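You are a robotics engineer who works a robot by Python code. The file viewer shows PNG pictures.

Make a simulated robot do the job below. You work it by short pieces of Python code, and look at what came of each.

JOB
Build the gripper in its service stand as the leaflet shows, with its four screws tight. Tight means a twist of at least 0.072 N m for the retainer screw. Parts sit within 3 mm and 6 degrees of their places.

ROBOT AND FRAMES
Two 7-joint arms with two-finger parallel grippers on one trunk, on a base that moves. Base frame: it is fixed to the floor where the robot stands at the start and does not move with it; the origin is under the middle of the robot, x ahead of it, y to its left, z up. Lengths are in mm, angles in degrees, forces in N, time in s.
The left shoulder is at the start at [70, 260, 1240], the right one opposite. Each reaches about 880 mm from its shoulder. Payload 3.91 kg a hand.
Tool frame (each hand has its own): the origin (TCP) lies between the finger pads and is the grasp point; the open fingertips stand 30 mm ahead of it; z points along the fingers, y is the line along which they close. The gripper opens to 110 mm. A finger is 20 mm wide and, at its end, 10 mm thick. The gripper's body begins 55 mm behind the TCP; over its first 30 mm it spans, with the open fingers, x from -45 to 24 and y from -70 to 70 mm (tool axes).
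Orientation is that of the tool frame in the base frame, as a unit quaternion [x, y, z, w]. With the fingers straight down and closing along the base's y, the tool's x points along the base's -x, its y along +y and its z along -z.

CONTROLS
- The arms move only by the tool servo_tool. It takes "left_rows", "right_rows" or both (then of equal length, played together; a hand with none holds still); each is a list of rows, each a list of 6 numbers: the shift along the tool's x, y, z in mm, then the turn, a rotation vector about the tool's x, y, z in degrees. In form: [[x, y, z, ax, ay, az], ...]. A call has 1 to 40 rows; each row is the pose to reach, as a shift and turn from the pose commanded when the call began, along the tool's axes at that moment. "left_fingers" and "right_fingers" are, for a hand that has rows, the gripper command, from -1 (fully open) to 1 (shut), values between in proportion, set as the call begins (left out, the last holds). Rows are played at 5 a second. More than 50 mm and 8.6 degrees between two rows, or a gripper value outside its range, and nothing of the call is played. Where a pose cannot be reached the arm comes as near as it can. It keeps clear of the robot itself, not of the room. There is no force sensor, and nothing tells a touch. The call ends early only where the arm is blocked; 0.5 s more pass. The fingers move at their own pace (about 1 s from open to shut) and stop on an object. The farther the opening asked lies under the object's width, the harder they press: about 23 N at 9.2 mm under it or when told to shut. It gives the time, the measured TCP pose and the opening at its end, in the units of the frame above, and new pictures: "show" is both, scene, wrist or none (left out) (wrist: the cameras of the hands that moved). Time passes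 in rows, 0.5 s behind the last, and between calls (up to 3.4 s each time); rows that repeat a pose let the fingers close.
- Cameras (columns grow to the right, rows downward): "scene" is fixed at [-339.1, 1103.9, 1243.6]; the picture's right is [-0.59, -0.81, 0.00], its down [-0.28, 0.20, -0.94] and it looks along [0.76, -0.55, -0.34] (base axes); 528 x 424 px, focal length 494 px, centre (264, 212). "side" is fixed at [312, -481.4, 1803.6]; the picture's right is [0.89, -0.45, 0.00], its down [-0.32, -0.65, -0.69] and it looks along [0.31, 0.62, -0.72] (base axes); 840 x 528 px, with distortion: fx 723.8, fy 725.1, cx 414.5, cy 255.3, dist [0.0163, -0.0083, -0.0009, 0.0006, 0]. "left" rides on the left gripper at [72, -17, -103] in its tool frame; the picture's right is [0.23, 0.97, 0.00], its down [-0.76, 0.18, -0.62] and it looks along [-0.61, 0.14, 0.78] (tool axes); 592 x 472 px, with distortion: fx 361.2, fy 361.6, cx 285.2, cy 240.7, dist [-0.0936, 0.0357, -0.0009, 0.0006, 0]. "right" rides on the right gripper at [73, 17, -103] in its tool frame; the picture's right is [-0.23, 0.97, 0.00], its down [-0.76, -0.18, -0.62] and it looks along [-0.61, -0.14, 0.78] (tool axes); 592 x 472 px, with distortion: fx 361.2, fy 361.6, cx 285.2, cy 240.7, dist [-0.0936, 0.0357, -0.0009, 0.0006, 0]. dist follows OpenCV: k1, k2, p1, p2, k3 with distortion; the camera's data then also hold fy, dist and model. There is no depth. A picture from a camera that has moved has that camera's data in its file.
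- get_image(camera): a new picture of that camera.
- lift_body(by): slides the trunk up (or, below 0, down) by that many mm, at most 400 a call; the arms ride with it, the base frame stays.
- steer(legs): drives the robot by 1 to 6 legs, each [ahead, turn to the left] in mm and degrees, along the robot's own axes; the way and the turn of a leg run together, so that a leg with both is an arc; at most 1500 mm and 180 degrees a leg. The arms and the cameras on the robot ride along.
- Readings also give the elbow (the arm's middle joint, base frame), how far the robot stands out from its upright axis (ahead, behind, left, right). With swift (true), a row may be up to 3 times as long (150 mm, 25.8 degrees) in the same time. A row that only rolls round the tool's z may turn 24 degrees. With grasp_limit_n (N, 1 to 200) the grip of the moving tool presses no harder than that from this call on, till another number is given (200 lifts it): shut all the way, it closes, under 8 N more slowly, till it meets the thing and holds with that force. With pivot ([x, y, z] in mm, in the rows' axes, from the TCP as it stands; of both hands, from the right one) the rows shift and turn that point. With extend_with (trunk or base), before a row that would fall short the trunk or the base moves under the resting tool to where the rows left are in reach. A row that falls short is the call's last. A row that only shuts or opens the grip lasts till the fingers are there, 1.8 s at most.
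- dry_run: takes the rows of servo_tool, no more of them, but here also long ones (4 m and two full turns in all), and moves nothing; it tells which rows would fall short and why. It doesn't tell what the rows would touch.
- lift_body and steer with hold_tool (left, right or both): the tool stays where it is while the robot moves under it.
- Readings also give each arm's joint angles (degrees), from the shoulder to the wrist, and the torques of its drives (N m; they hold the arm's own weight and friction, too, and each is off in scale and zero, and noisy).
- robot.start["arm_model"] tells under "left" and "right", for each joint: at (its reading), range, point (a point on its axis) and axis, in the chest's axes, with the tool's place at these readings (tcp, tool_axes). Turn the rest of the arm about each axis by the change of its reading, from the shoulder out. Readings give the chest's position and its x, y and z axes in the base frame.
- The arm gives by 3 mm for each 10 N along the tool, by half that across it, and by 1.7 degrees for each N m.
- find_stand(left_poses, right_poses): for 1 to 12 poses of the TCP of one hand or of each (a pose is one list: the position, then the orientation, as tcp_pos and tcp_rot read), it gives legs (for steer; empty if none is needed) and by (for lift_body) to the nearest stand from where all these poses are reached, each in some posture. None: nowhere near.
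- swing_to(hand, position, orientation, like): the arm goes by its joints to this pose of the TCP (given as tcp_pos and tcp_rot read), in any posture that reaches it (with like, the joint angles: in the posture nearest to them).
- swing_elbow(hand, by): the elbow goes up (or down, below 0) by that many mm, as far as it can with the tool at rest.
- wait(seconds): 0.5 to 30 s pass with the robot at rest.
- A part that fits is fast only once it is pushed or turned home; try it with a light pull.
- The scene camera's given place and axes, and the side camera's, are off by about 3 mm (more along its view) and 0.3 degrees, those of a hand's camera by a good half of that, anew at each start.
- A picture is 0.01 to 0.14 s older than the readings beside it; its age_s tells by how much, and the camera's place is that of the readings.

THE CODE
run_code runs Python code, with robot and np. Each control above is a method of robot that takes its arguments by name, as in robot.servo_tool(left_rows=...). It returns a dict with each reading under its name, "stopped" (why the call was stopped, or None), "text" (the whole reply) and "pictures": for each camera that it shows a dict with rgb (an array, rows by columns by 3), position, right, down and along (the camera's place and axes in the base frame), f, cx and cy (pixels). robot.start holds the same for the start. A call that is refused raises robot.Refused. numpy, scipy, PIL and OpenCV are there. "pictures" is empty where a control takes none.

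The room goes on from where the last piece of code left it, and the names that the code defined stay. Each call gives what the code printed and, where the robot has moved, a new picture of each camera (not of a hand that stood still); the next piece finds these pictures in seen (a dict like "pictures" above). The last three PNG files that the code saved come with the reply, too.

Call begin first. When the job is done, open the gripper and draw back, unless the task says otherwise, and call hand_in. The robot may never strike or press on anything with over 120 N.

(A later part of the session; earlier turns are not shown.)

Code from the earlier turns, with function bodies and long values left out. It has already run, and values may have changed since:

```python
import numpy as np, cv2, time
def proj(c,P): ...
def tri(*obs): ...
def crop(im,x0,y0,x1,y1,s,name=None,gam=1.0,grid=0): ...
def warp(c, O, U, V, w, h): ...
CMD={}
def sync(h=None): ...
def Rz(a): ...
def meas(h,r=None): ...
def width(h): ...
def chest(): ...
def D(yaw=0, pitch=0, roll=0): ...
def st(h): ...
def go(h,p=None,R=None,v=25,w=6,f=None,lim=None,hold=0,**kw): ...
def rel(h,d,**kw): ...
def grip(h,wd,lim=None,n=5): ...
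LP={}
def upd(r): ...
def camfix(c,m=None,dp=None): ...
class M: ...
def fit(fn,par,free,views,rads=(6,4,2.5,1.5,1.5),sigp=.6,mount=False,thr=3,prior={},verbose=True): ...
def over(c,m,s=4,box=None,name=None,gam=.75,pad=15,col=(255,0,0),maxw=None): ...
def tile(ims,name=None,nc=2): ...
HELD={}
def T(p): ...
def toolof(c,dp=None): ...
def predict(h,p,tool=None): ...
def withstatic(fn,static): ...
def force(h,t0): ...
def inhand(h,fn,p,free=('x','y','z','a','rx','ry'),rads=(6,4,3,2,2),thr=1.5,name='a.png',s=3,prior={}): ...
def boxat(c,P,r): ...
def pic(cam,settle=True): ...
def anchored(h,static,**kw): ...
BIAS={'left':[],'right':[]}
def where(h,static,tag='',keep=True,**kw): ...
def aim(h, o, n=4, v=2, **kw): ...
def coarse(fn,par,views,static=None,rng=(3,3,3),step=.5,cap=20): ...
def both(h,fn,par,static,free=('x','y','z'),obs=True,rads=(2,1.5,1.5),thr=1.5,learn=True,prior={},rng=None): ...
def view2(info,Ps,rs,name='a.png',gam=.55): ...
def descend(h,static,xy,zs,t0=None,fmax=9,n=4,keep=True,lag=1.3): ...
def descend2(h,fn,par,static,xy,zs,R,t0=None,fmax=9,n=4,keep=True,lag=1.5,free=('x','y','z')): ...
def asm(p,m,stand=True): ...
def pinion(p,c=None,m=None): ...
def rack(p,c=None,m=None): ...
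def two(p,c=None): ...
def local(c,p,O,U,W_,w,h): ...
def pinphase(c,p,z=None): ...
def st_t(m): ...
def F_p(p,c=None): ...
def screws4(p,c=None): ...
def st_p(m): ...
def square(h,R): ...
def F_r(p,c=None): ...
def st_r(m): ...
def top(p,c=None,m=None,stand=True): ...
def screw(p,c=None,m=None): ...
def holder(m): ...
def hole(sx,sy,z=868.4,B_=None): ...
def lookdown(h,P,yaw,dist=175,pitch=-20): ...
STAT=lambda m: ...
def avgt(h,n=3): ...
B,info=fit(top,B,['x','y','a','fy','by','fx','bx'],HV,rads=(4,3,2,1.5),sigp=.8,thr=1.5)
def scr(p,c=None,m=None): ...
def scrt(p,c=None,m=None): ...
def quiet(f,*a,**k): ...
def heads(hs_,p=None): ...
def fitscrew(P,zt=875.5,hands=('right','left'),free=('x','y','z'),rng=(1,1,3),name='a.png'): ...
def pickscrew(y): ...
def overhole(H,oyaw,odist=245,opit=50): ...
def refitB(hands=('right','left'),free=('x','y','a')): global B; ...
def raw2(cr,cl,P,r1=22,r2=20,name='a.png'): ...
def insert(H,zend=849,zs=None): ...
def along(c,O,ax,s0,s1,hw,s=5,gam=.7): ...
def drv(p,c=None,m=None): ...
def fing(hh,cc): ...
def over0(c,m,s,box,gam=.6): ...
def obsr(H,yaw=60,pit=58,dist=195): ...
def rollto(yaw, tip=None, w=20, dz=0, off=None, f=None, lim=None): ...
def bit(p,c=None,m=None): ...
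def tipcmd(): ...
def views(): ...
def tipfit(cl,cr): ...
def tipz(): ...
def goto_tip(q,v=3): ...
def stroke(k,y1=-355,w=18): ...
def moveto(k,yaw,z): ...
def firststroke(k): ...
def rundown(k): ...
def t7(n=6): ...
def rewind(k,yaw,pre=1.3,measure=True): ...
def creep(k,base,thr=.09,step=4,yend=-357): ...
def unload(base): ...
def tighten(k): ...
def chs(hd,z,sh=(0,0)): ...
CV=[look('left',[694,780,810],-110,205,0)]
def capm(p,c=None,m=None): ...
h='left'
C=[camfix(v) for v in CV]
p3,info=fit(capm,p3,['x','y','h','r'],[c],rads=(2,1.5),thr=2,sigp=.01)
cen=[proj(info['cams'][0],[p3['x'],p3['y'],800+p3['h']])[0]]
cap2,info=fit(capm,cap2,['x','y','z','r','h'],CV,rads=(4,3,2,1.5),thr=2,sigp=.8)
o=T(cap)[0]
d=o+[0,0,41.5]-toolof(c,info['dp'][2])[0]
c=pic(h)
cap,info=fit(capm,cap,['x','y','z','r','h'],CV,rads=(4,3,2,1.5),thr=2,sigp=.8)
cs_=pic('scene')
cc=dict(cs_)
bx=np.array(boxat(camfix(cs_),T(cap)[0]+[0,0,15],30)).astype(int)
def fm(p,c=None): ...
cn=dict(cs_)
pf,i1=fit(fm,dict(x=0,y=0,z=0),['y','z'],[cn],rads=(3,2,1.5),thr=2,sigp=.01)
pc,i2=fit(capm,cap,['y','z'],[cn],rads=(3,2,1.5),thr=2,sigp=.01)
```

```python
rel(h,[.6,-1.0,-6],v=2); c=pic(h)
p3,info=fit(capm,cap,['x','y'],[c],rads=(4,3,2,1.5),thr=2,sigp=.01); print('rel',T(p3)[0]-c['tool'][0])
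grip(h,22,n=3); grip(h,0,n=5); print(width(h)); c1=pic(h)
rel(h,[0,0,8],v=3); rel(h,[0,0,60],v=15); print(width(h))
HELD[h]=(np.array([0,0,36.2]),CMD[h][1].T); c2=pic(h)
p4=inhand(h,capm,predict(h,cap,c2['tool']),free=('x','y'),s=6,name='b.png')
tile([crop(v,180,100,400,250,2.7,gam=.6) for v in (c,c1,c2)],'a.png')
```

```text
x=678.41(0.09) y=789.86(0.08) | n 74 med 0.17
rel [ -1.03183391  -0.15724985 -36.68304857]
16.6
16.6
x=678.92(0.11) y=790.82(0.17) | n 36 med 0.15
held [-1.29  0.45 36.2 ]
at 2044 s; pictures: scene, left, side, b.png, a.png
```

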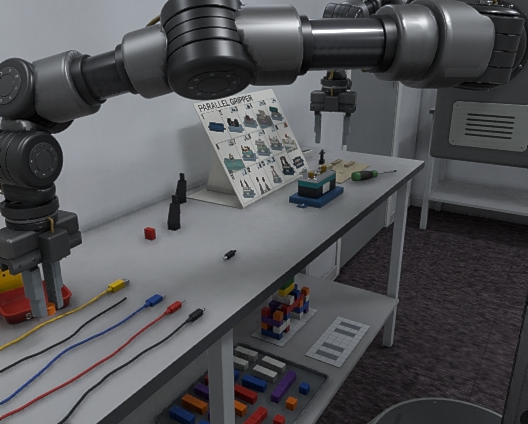

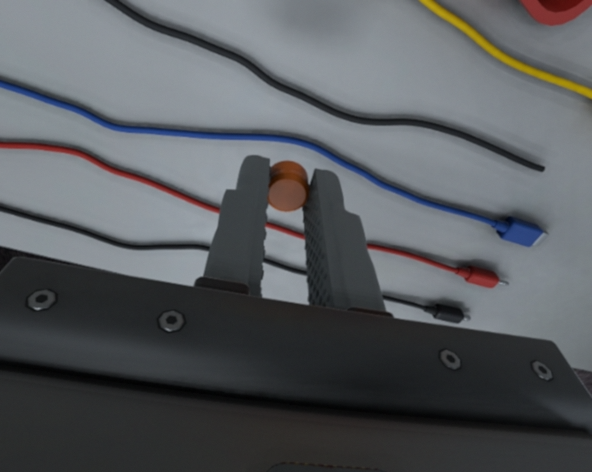

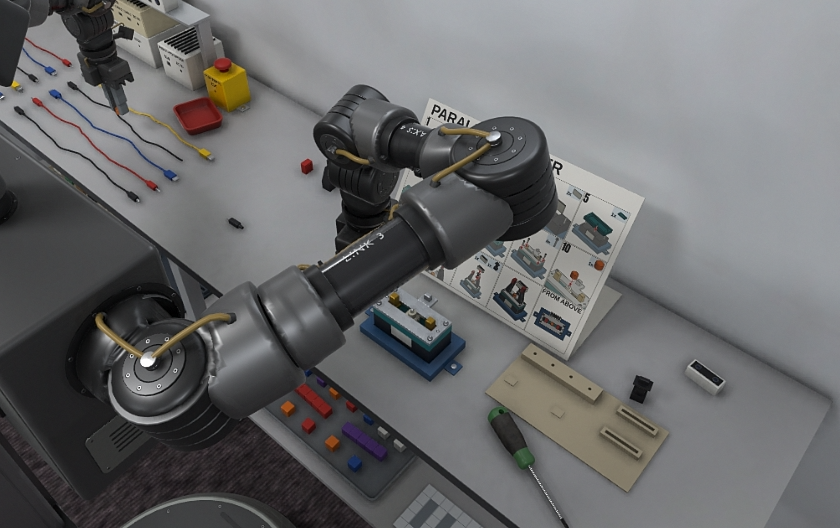

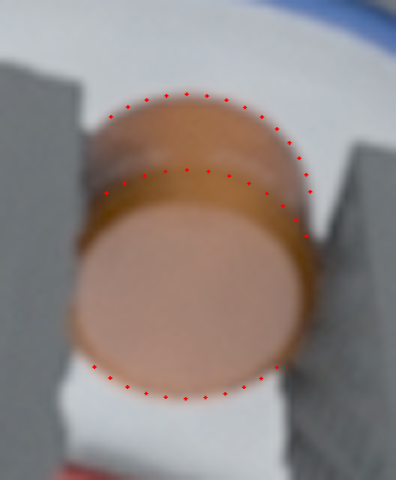

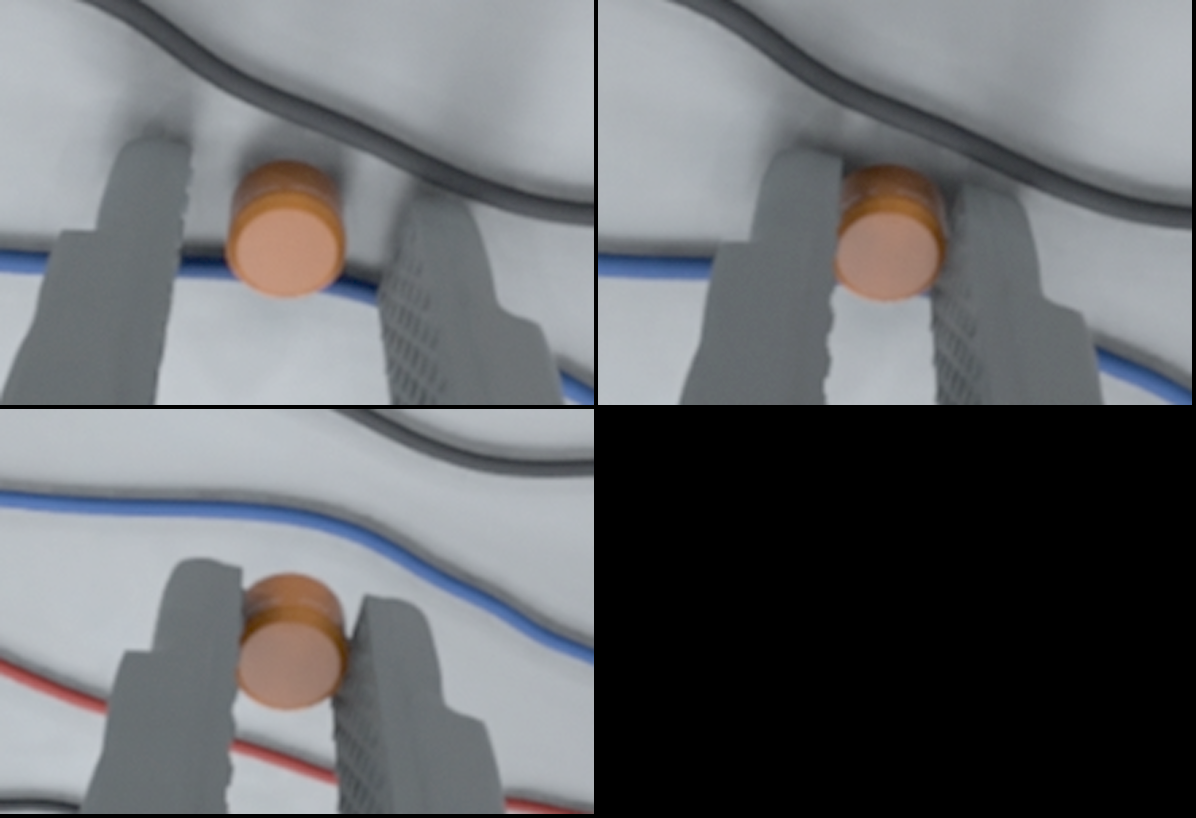

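```python
go('left',[640,650,950],D(-150),w=8); go('left',[600,480,970],D(-145),w=8); st('left')
r=upd(robot.steer(legs=[[0,-34]])); sync(); cp,cR=chest(); print(r['stopped'],cp,np.degrees(np.arctan2(cR[1,0],cR[0,0]))); st('left'); st('right')
SH=np.array([B['x'],B['y'],0])+Rz(B['a'])@[B['mx_'],B['my_'],880]; print(SH)
go('left',[SH[0],SH[1]+40,975],D(-180),w=8)
go('right',[520,-200,970],D(45,40),f=-1,w=6); obsr(SH-[0,0,5],35,55,200)
go('left',[SH[0],SH[1],960],v=10); st('left')
cl=anchored('left',STAT); cr=anchored('right',STAT)
raw2(cr,cl,SH+[0,0,15],90,60)
```

```text
left p [600.3 480.2 970.8] ypr [-145.3    0.1    0.1] w 16.6 | err [0.3 0.2 0.8] [-0.1 -0.  -0.3] q [ 112.   52. -119.  122.  -73.    5.   10.] stop None
None [ 172.57904293  114.04001026 1223.2       ] -31.82181851544409
left p [730.  184.1 970.7] ypr [-178.6    0.1    0.1] w 16.6 | err [0. 0. 0.] [0. 0. 0.] q [ 112.   52. -119.  122.  -73.    5.   10.] stop None
right p [ 470.3 -250.1  998.8] ypr [71.6 -0.1 -0.1] w 59.7 | err [0. 0. 0.] [0. 0. 0.] q [ 106.   23. -104.  120.  -76.    9.   83.] stop None
[675.00834398 -62.06429475 880.        ]
tips [array([605., -34., 920.]), array([ 674., -132.,  920.])] cam [ 506. -156.  937.]
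right p [620.3 -98.1 936.6] ypr [35.3 55.   0.1] w 110.0 | err [ 0.9 -0.9 -0.4] [0.  0.1 0.3] q [ 72.  24. -93. 112. -26. -28.  84.] stop None
left p [676.4 -61.4 958.7] ypr [179.9  -0.1   0.1] w 16.6 | err [ 1.4  0.7 -1.3] [-0.1 -0.1 -0.1] q [ 104.   14. -112.   98.  -70.   10.   25.] stop None
at 2061 s; pictures: scene, right, left, side, a.png
```

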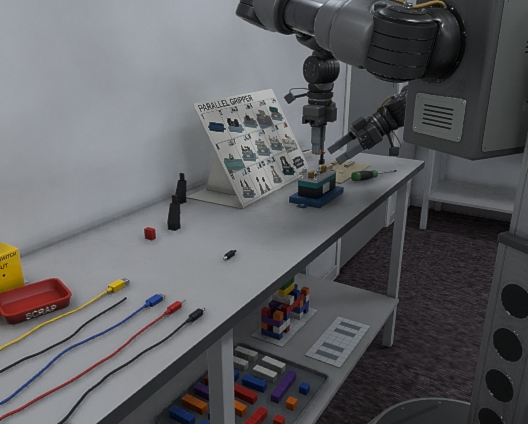

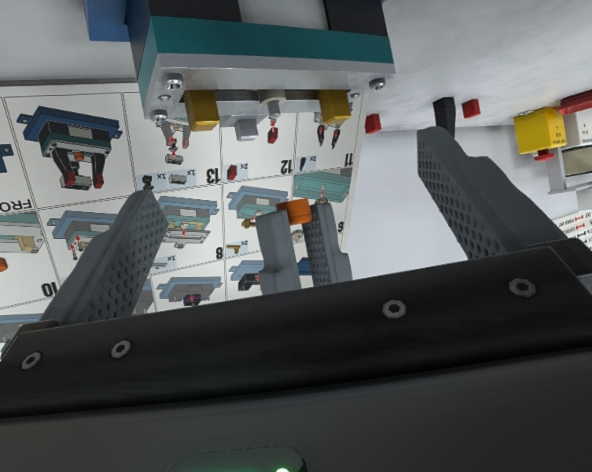

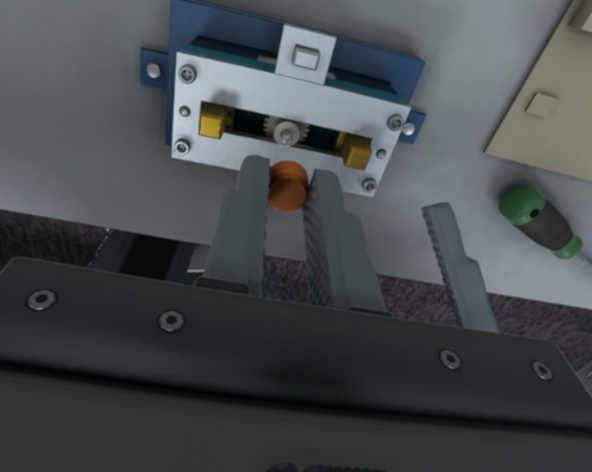

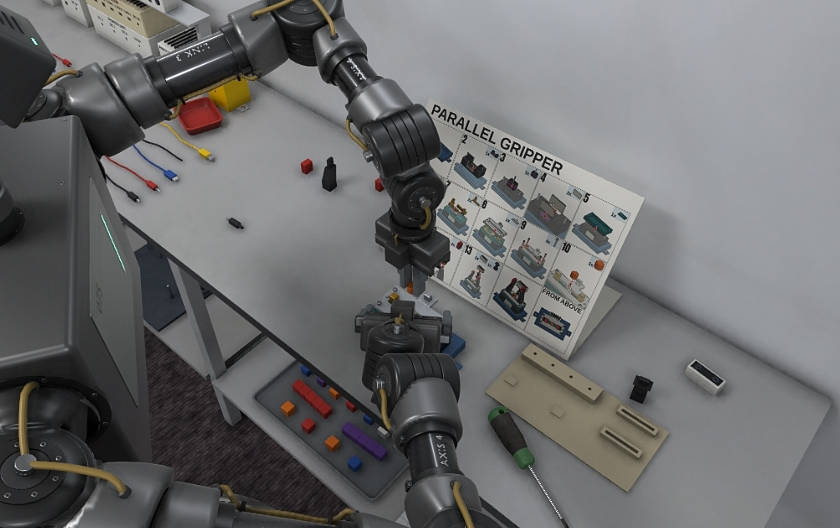

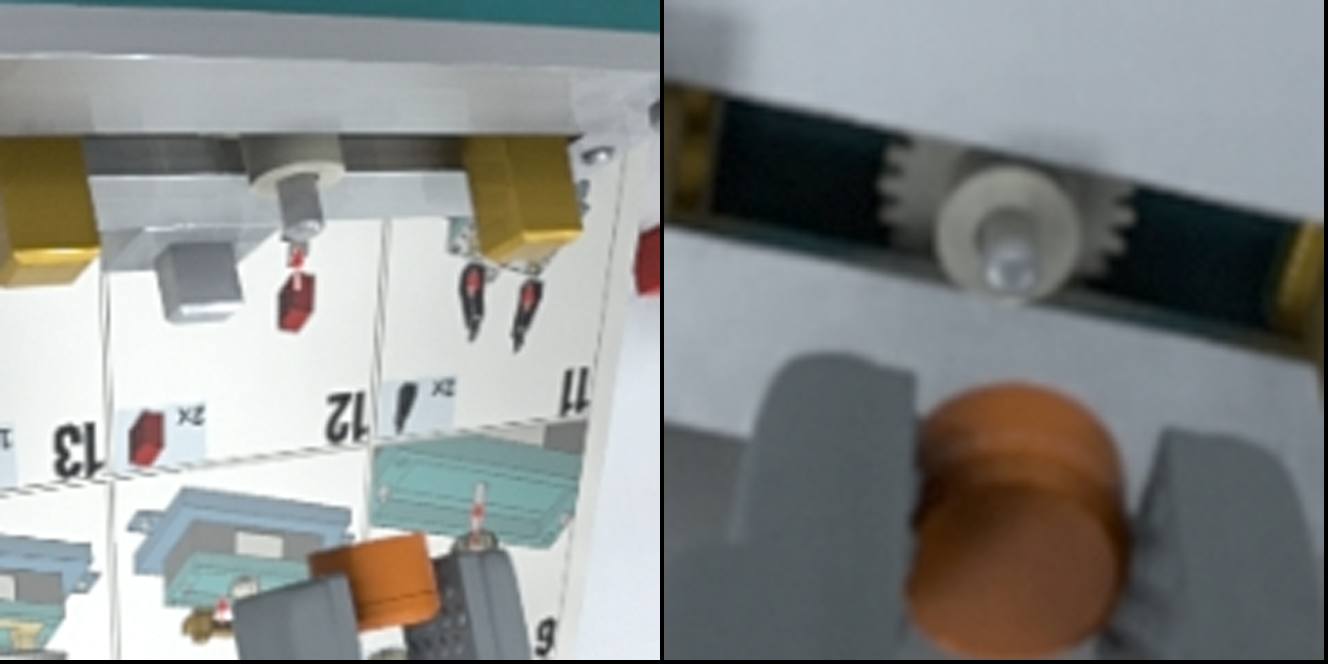

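```python
obsr(SH-[0,0,5],35,55,212)
cl=anchored('left',STAT); cr=anchored('right',STAT)
B,info=fit(top,B,['x','y','a','mx_','my_','px_','py_','fy','by','fx','bx'],[cl,cr],rads=(3,2,1.5),sigp=.8,thr=1.5)
SH=np.array([B['x'],B['y'],0])+Rz(B['a'])@[B['mx_'],B['my_'],880]; print(SH)
info['m']=top(B); view2(info,[SH,SH],(40,40),name='b.png')
h='left'; HELD[h]=(HELD[h][0],D(-180).T); BIAS[h]=[cl['tool'][0]-CMD[h][0]]; hs=[]
def stepdown(h,fn,par,xy,zs,free=('x','y','z'),prior={},n=3,static=None,rng=(2,2,2),v0=6):
    hs=[]
    for i,z in enumerate(zs):
        aim(h,np.r_[xy[:2],z],n=n,v=v0 if i==0 else 2)
        p,info=quiet(both,h,fn,par,static or STAT,free=free,rads=(2.5,2,1.5),learn=False,prior=prior,rng=rng if i==0 else None)
        tp,tR=info['raw'][0]['tool']; tp=tp+info['dp'][0]; hs.append(tR.T@(T(p)[0]-tp)); BIAS[h].append(info['bias'])
        print('   err',(T(p)[0]-np.r_[xy[:2],z]).round(2),'a %.2f tilt %.2f %.2f'%(p['a'],p.get('rx',0),p.get('ry',0)),'held',hs[-1].round(2),'bias',info['bias'].round(2))
        HELD[h]=(np.mean(hs,0),HELD[h][1])
    return p,info
p,info=stepdown(h,capm,cap,SH,[892,887,884,882],free=('x','y','z','rx','ry'),prior={'rx':2,'ry':2})
view2(info,[T(p)[0]+[0,0,3]]*2,(36,30))
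```

```text
tips [array([595., -40., 923.]), array([ 664., -138.,  923.])] cam [ 496. -162.  940.]
right p [ 608.4 -103.4  938.7] ypr [35.3 55.1 -0. ] w 110.0 | err [-0.9 -0.6 -1.4] [ 0.  -0.1  0.3] q [ 72.  26. -94. 114. -26. -28.  85.] stop None
x=675.05(0.17) y=-63.07(0.13) a=0.29(0.08) mx_=0.67(0.38) my_=-0.01(0.23) px_=0.54(0.20) py_=0.06(0.18) fy=39.98(0.15) by=-39.79(0.13) fx=0.46(0.20) bx=-0.06(0.19) | n 796 med 0.27
[675.71986121 -63.08560815 880.        ]
   err [1.18 0.29 2.36] a -0.06 tilt -0.81 0.40 held [ 0.06  0.31 33.89] bias [ 1.36 -0.32 -0.26]
   err [0.08 0.68 0.87] a -0.16 tilt -0.55 0.17 held [ 0.11  0.24 34.07] bias [1.4  0.33 0.77]
   err [-0.57 -0.1   0.09] a -0.10 tilt -0.46 0.71 held [ 0.16  0.18 33.87] bias [ 0.74 -0.29  0.04]
   err [-0.94  0.53  0.16] a -0.03 tilt -0.41 0.42 held [ 0.15  0.12 33.94] bias [0.09 0.41 0.35]
at 2071 s; pictures: scene, right, left, side, b.png, a.png
```

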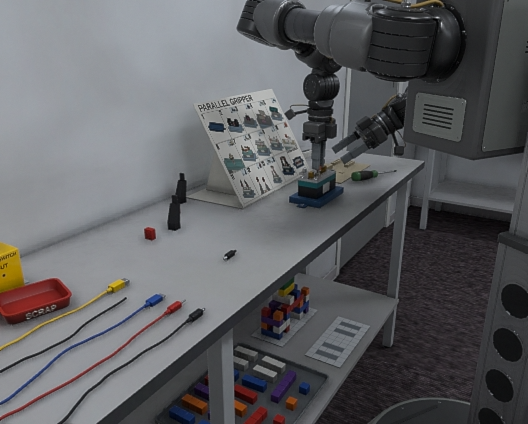

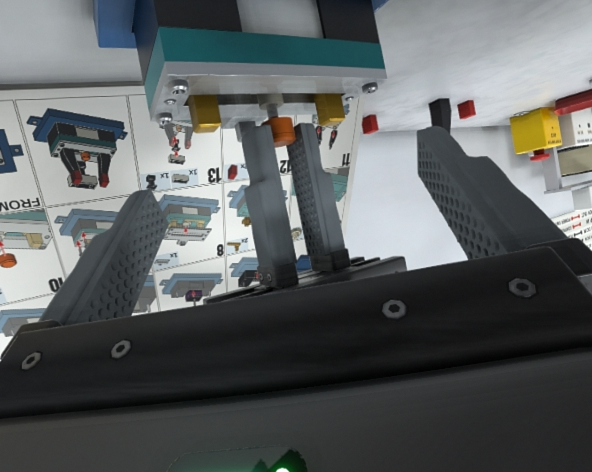

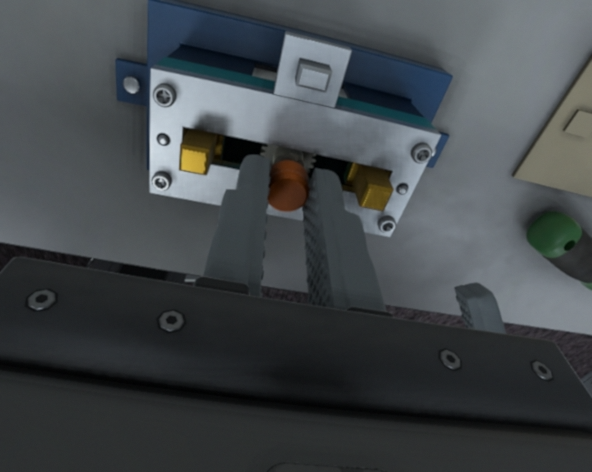

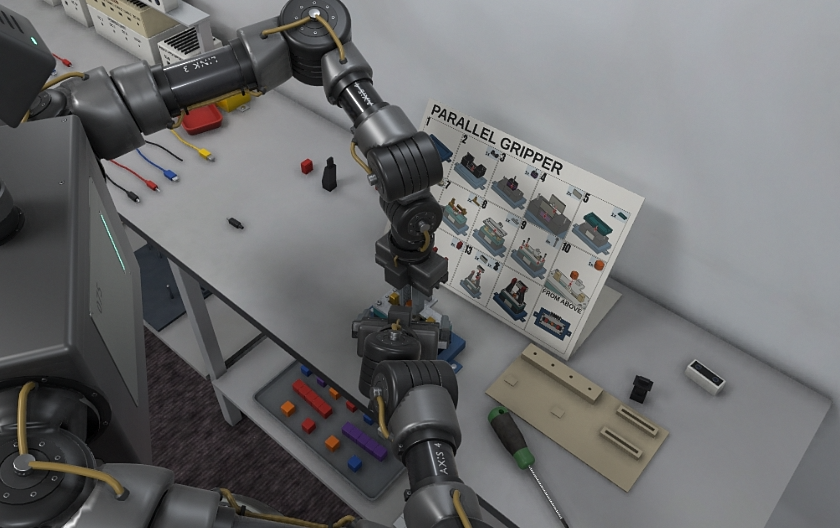

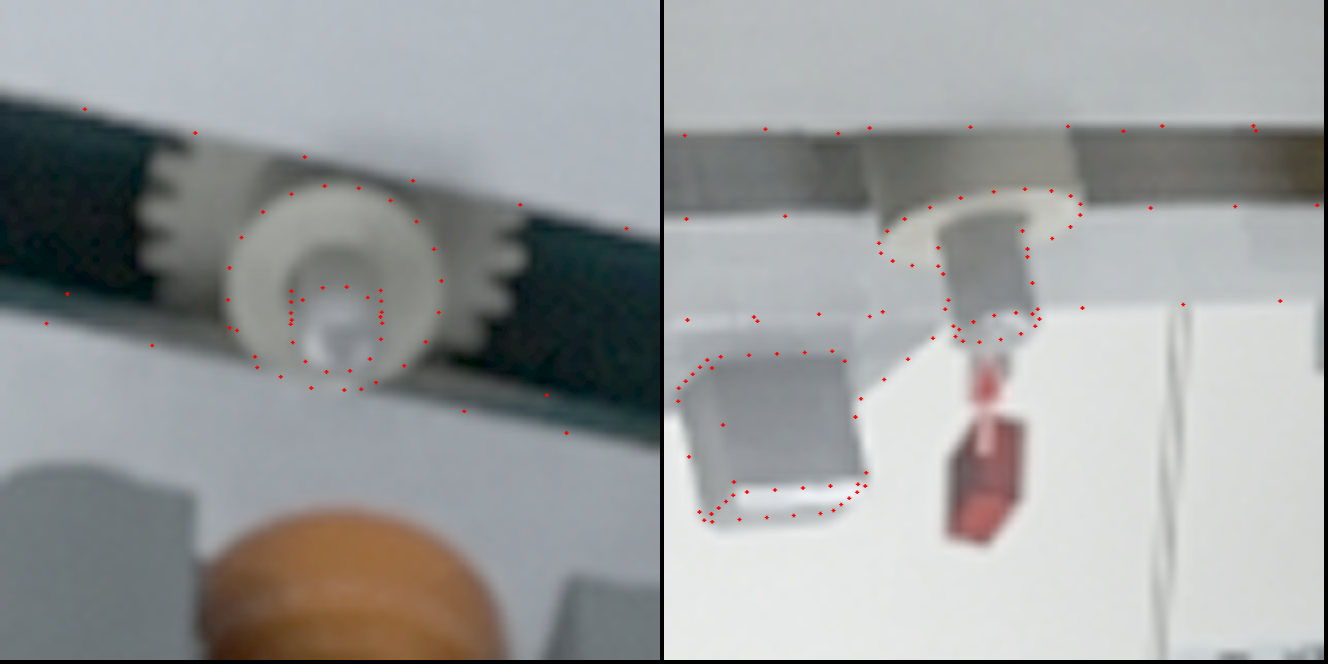

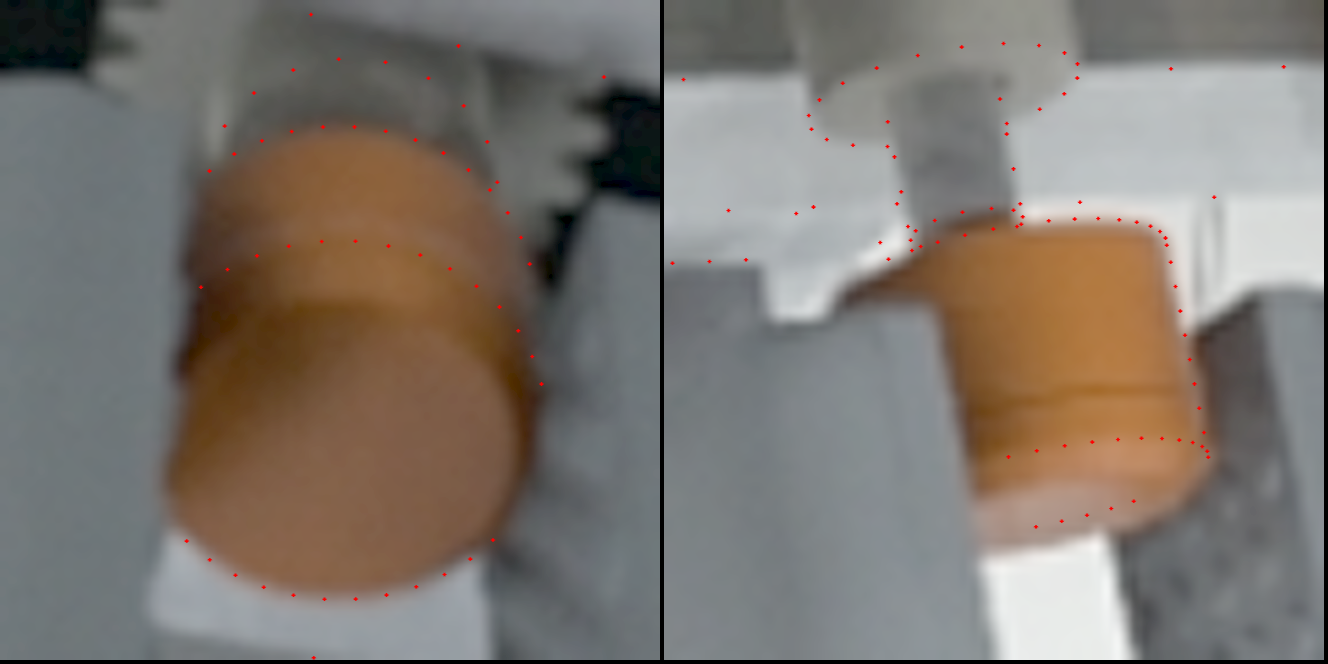

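```python
SH=np.array([675.6,-63.05,880]); t0=avgt(h,3)
ok,q,c=descend(h,STAT,SH,[881,880,879,878,877,876,875,874,873,872],t0,fmax=9,n=3,lag=2.5)
cr=anchored('right',STAT); raw2(cr,c,SH,30,36); print(ok,q)
```

```text
z 881.0 err [ 1.08 -0.08 -0.32] F [0.1 0.6 1. ]
  z 880.0 err [ 0.57  0.25 -0.36] F [-0.1 -0.   0.6]
  z 879.0 err [0.55 0.25 0.58] F [-0.2 -0.2  0.1]
  z 878.0 err [-0.15 -0.31  0.39] F [ 0.8 -0.2 -0.5]
  z 877.0 err [-0.01 -0.41  0.19] F [-0.1  0.6  0.6]
  z 876.0 err [ 0.12 -0.49 -0.03] F [0.3 0.6 0.1]
  z 875.0 err [ 0.25 -0.53 -0.19] F [-0.   0.6  0. ]
  z 874.0 err [-0.96 -0.33 -0.41] F [ 0.8  0.2 -0.2]
  z 873.0 err [0.02 0.08 0.36] F [-0.1 -0.2  0.4]
  z 872.0 err [-0.31  0.63  0.37] F [-0.1 -0.2  2.1]
True [675.28674529 -62.41957351 872.37182554]
at 2083 s; pictures: scene, left, side, a.png
```

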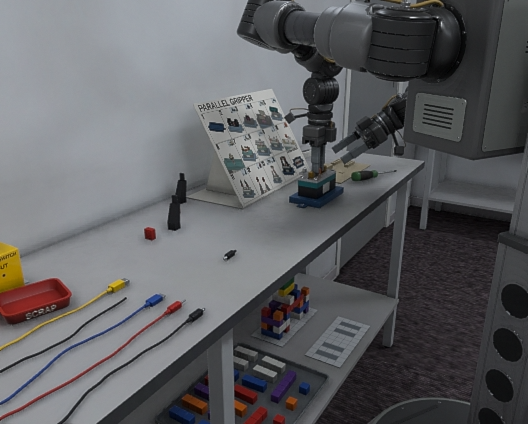

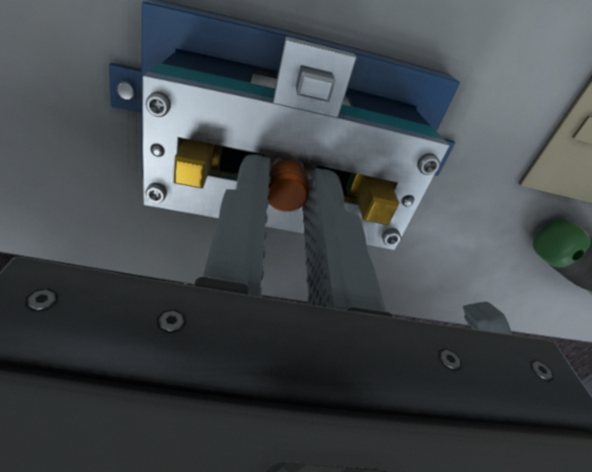

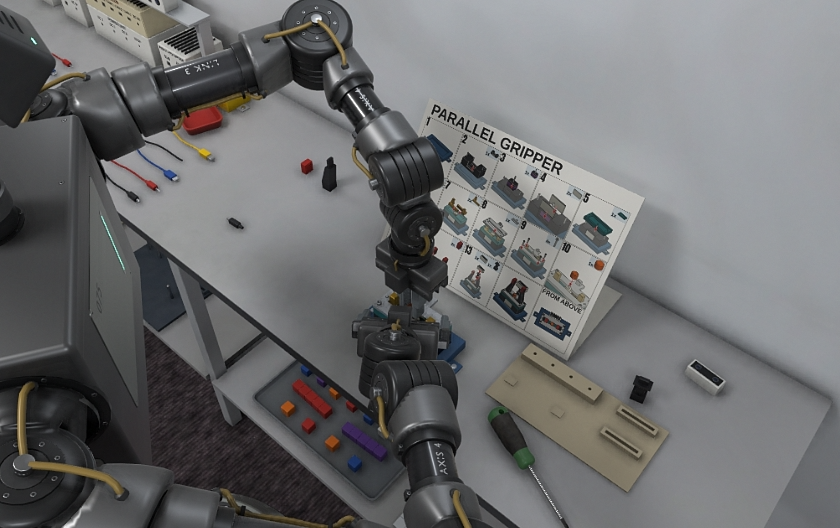

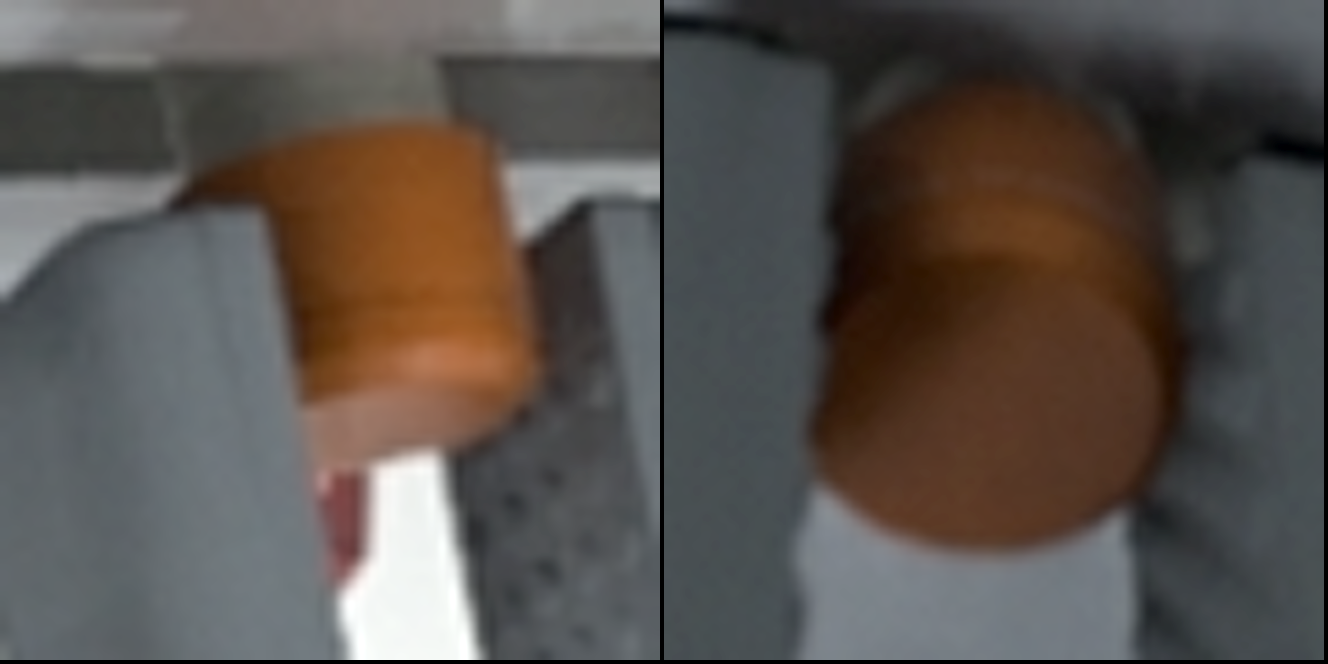

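```python
def pushlog(h,steps,t0,fn=None,par=None,fmax=14,fmin=-3.5):
    for dz in steps:
        rel(h,[0,0,dz],v=1); F=force(h,t0); q,R,c=where(h,STAT,keep=False); F=(F+force(h,t0))/2
        s=''
        if fn is not None:
            cr=anchored('right' if h=='left' else 'left',STAT); cr['hands'][h]=c['hands'][h]
            p,_=fit(withstatic(fn,STAT),predict(h,par,c['tool']),['x','y','z'],[c,cr],rads=(2.5,2,1.5),thr=1.5,sigp=.2,verbose=False); s='seen '+str(T(p)[0].round(2))
        print('   cmd %.1f'%(CMD[h][0]+CMD[h][1]@HELD[h][0])[2],'hand',q.round(2),'F',F.round(1),s)
        if F[2]>fmax or F[2]<fmin: break
    return F
pushlog(h,[-1]*5,t0,capm,cap,fmax=11)
print('pull'); pushlog(h,[1.5,1.5,1,.7,.7,.7],t0,capm,cap,fmax=30,fmin=-2.5)
cr=anchored('right',STAT); raw2(cr,pic(h),SH,30,36)
```

```text
cmd 870.6 hand [675.29 -62.42 872.35] F [ 0.4 -0.   2.5] seen [675.13 -62.25 872.22]
   cmd 869.6 hand [675.28 -62.43 872.33] F [0.4 0.5 4.5] seen [675.13 -62.28 872.24]
   cmd 868.6 hand [675.3  -62.45 872.34] F [0.7 0.9 6.5] seen [675.13 -62.22 872.23]
   cmd 867.6 hand [675.31 -62.51 872.34] F [0.8 1.  8. ] seen [675.1  -62.36 872.26]
   cmd 866.6 hand [675.29 -62.54 872.32] F [1.  1.4 9.9] seen [675.14 -62.32 872.25]
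pull
   cmd 868.1 hand [675.3  -62.59 872.32] F [1.  0.4 6.6] seen [675.13 -62.38 872.29]
   cmd 869.6 hand [675.31 -62.62 872.33] F [0.5 0.1 5.2] seen [675.17 -62.41 872.3 ]
   cmd 870.6 hand [675.57 -62.55 872.36] F [-0.9 -0.5  3.8] seen [675.35 -62.36 872.29]
   cmd 871.3 hand [675.6  -62.8  872.78] F [ 0.5 -0.6  1.7] seen [675.43 -62.58 872.67]
   cmd 872.0 hand [675.65 -62.8  872.79] F [ 0.6 -0.3 -0.4] seen [675.5  -62.59 872.71]
   cmd 872.7 hand [675.81 -62.98 873.15] F [-0.3 -0.1 -1.3] seen [675.69 -62.82 872.99]
at 2099 s; pictures: scene, side, a.png
```

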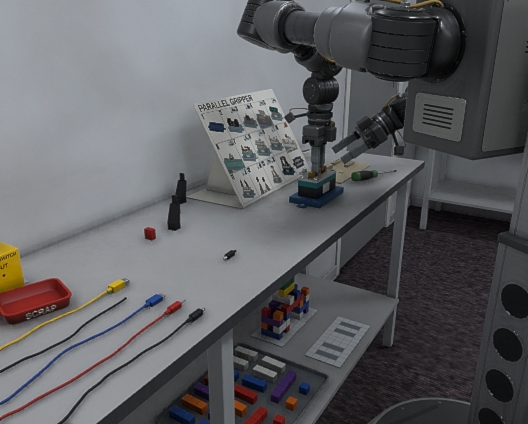

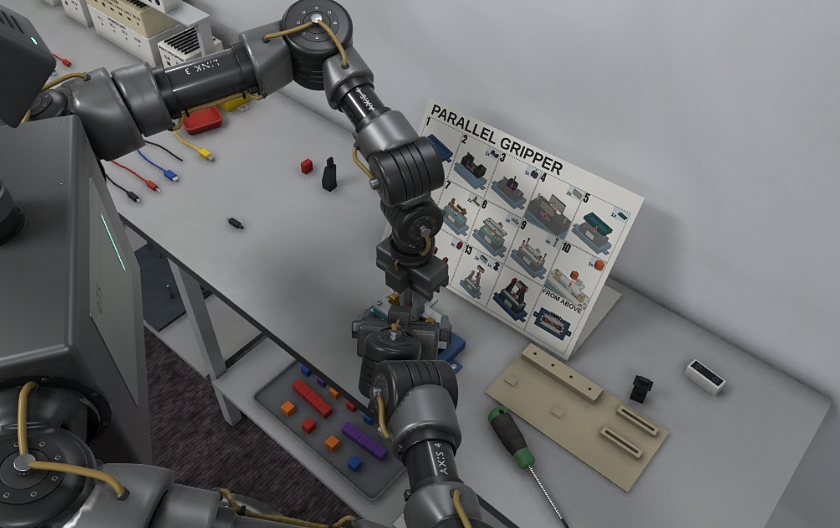

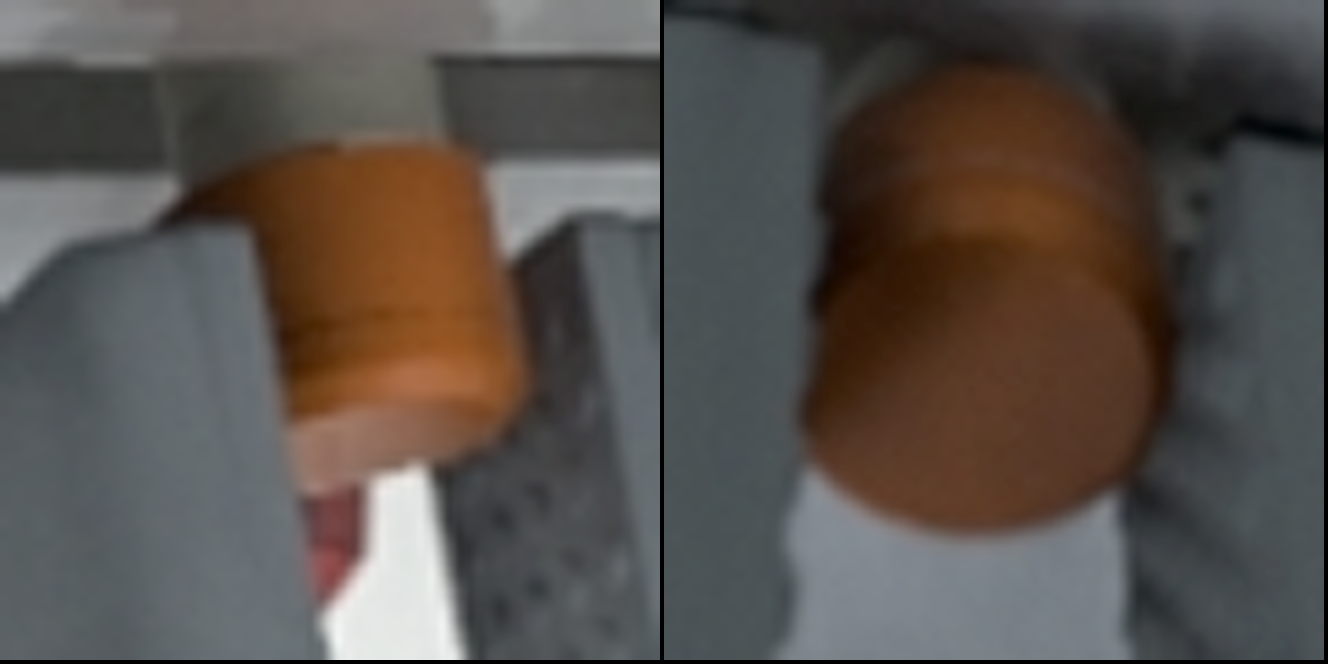

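```python
print('pull'); pushlog(h,[.8,.8,.8],t0,capm,cap,fmax=30,fmin=-3)
print(force(h,t0), (avgt(h,4)-t0).round(2))
cr=anchored('right',STAT); raw2(cr,pic(h),SH,30,36)
```

```text
pull
   cmd 873.5 hand [675.89 -62.99 873.15] F [-0.2  0.4 -2.2] seen [675.8  -62.78 873.01]
   cmd 874.3 hand [675.21 -63.65 875.38] F [ 0.2  0.  -2.6] seen [674.98 -63.51 875.  ]
   cmd 875.1 hand [676.34 -63.07 875.72] F [-0.1 -0.4 -0.4] seen [676.3  -62.89 875.6 ]
[ 0.2546443  -0.27610092 -0.2117316 ] [ 0.09 -0.03 -0.04  0.01 -0.07 -0.01 -0.01]
at 2107 s; pictures: scene, side, a.png
```

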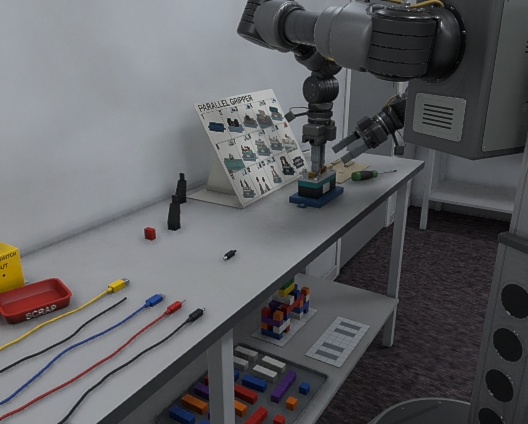

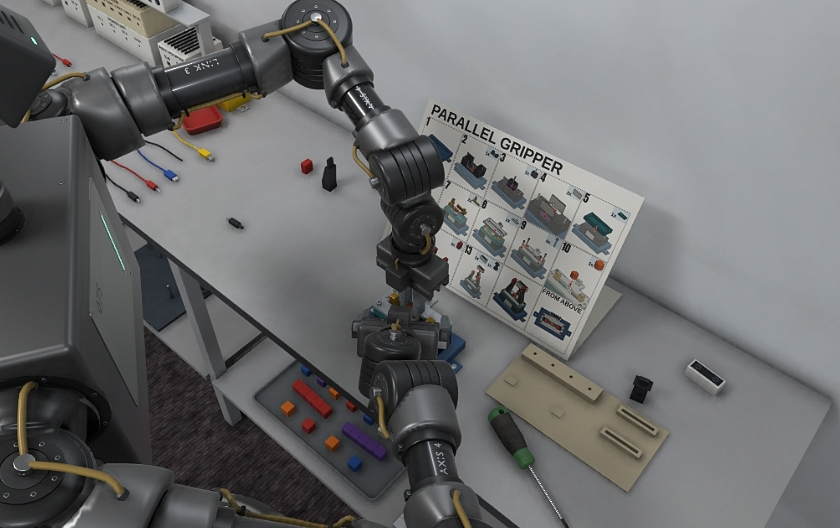

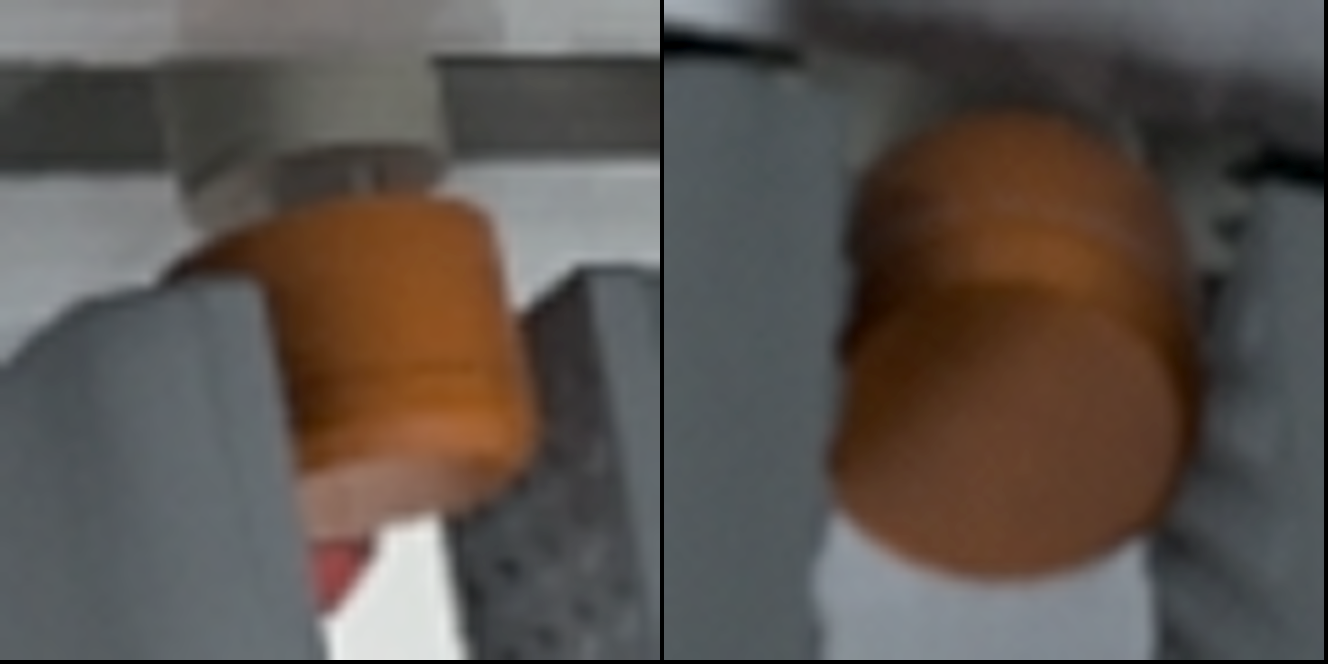

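```python
aim(h,np.r_[SH[:2],873.6],n=6); aim(h,np.r_[SH[:2],872],n=6)
pushlog(h,[-2,-2,-2,-1.5,-1.5],t0,capm,cap,fmax=17)
aim(h,np.r_[SH[:2],871.6],n=6,v=2)
grip(h,28,n=3); rel(h,[0,0,30],v=8)
def seen2(fn,par,free,P,rs=(34,34),rng=(1.5,1.5,1.5),static=None,prior={},name='a.png'):
    static=static or STAT; cs=[anchored(k,static) for k in('left','right')]
    p0=coarse(fn,par,cs,static,rng) if rng else par
    F=withstatic(fn,static); p,info=fit(F,p0,list(free),cs,rads=(2.5,2,1.5),thr=1.5,sigp=.3,prior=prior); info['m']=F(p)
    view2(info,[P,P],rs,name=name); return p
capP=seen2(capm,dict(cap,x=SH[0],y=SH[1],z=872.3,rx=0,ry=0),('x','y','z','rx','ry'),SH,prior={'rx':3,'ry':3})
```

```text
cmd 869.5 hand [676.05 -62.66 872.27] F [0.6 0.9 6.7] seen [675.96 -62.43 872.23]
   cmd 867.5 hand [676.04 -62.7  872.26] F [ 0.8  1.6 10.1] seen [675.96 -62.48 872.2 ]
   cmd 865.5 hand [676.09 -62.77 872.18] F [-0.4  1.1 13.2] seen [675.94 -62.54 872.21]
   cmd 864.0 hand [676.18 -62.89 872.14] F [-0.2  1.2 14.6] seen [676.12 -62.75 872.22]
   cmd 862.5 hand [676.08 -62.94 871.2 ] F [ 1.2  1.7 15.1] seen [676.03 -62.81 872.22]
  coarse [ 0.  -0.5  0. ]
x=676.00(0.20) y=-63.17(0.13) z=872.47(0.12) rx=1.30(0.75) ry=-1.12(0.83) | n 842 med 0.29
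at 2121 s; pictures: scene, left, side, a.png
```

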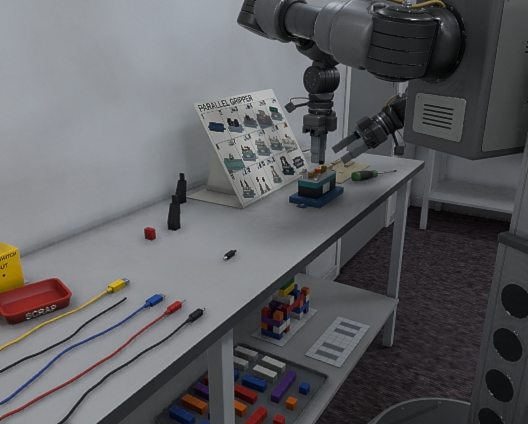

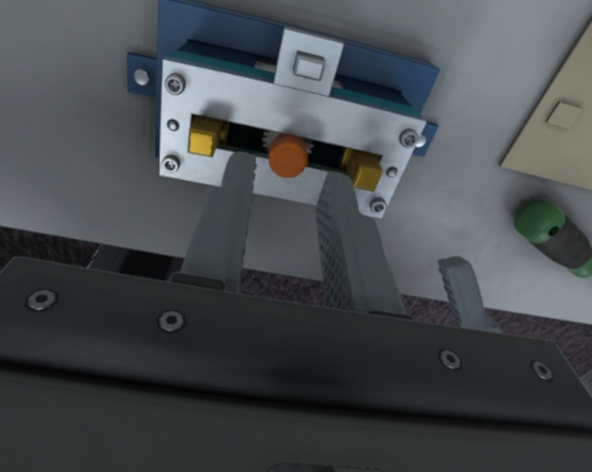

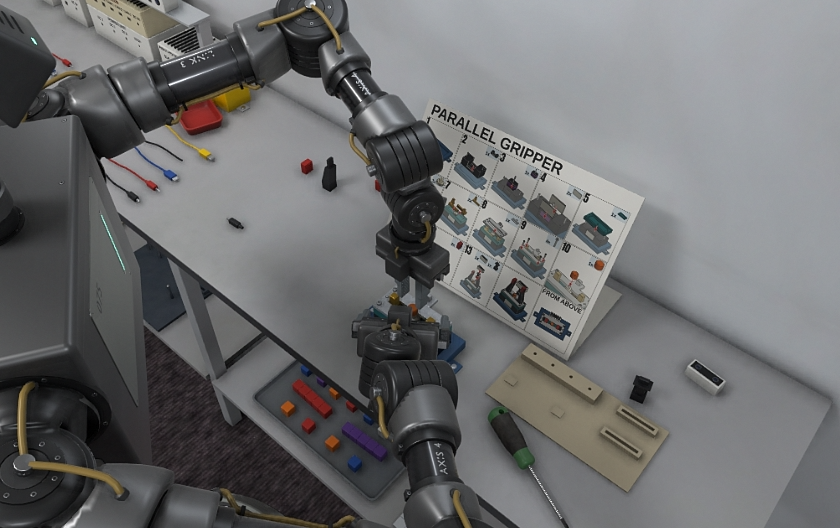

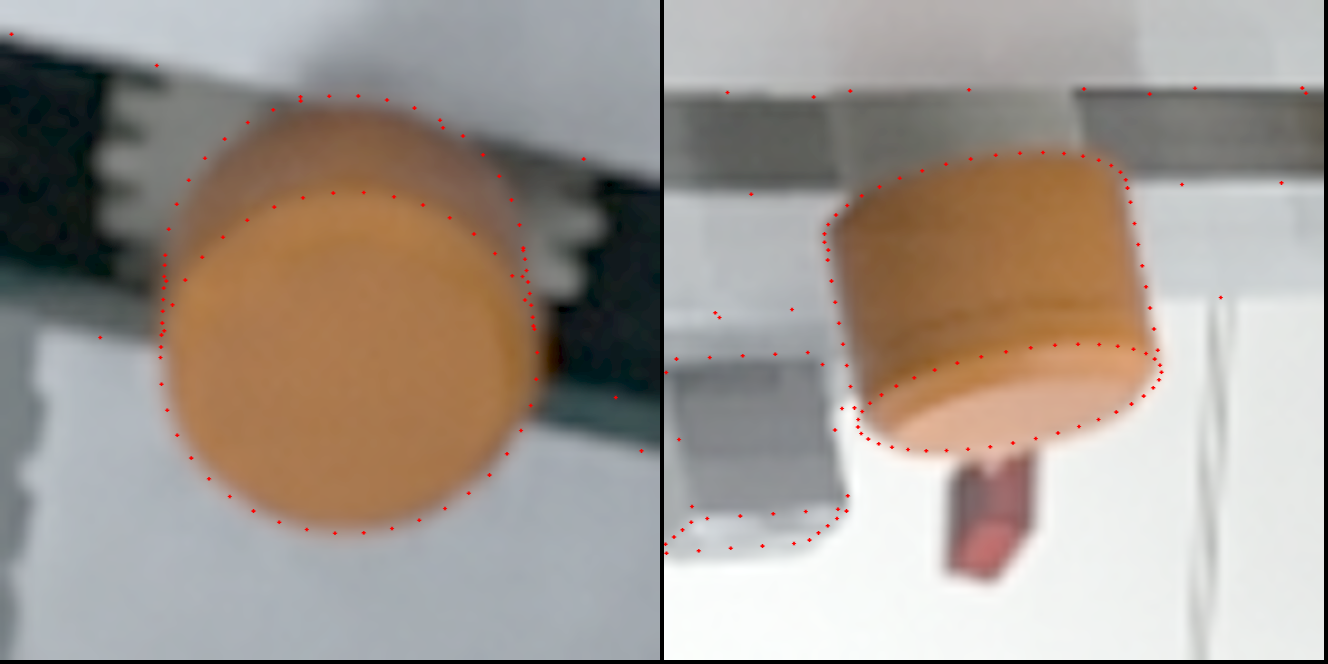

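```python
cands={}
for k,v in list(globals().items()):
    vs=v if isinstance(v,(list,tuple)) else (list(v.values()) if isinstance(v,dict) and 'rgb' not in v else [v])
    for i,x in enumerate(vs[:30]):
        if isinstance(x,dict) and 'rgb' in x and x.get('isW'): cands[(k,i)]=x
def leafP(y,z): return np.array([797+15*(130-y)/420+.555*(z-801),y,z])
for y in(85,0,-80,-165,-250):
    P=leafP(y,842); out=[]
    for k,c in cands.items():
        uv=proj(c,P)[0]; H_,W_=c['rgb'].shape[:2]
        if 40<uv[0]<W_-40 and 40<uv[1]<(230 if W_==592 else H_-30):
            v=c['position']-P; dd=np.linalg.norm(v); cs=v@np.array([-.874,0,.485])/dd
            out.append((round(c['f']/dd*np.sqrt(max(cs,0)),2),k))
    print(y,sorted(out,reverse=True)[:5])
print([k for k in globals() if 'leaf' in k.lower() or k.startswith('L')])
```

```text
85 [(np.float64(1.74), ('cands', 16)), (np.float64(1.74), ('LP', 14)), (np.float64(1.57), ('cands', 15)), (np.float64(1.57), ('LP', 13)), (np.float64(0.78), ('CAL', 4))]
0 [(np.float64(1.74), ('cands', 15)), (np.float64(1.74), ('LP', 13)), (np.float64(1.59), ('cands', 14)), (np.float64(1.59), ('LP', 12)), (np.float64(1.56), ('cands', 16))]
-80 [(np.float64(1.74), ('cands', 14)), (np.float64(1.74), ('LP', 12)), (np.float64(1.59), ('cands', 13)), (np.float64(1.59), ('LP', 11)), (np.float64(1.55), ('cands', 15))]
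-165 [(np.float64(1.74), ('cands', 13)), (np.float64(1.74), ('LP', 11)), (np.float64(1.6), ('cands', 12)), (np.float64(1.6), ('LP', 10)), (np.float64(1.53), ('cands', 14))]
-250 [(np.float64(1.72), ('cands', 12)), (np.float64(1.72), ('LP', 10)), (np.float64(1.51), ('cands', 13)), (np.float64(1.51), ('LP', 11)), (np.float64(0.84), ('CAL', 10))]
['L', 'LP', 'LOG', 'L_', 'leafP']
at 2121 s; pictures: none, as the robot has not moved
```

```python
def panel(c,y,z,hw=46,hh=50,s=7,gam=1.):
    O=leafP(y,z); U=leafP(y-1,z)-O; U/=np.linalg.norm(U); V=O-leafP(y,z+1); V/=np.linalg.norm(V)
    im=warp(camfix(c),O-U*hw-V*hh,U/s,V/s,int(2*hw*s),int(2*hh*s)); im=im.astype(float); im=np.clip(im/np.percentile(im,90)*235,0,255)
    return (255*(im/255)**gam).astype(np.uint8)
tile([panel(LP[14],85,846,gam=.7),panel(LP[13],2,846,gam=.7)],'a.png')
tile([panel(LP[12],-80,846,gam=.7),panel(LP[11],-163,846,gam=.7)],'b.png')
tile([panel(LP[10],-245,846,s=9,gam=.7)],'c.png')
```

```text
Traceback (most recent call last):
  File "code177", line 5, in <module>
    tile([panel(LP[14],85,846,gam=.7),panel(LP[13],2,846,gam=.7)],'a.png')
                ~~^^^^
KeyError: 14
at 2121 s; pictures: none, as the robot has not moved
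```

```python
LV=list(LP.values())
tile([panel(LV[14],85,846,gam=.7),panel(LV[13],2,846,gam=.7)],'a.png')
tile([panel(LV[12],-80,846,gam=.7),panel(LV[11],-163,846,gam=.7)],'b.png')
tile([panel(LV[10],-245,846,s=9,gam=.7)],'c.png')
```

```text
at 2121 s; pictures: a.png, b.png, c.png
```

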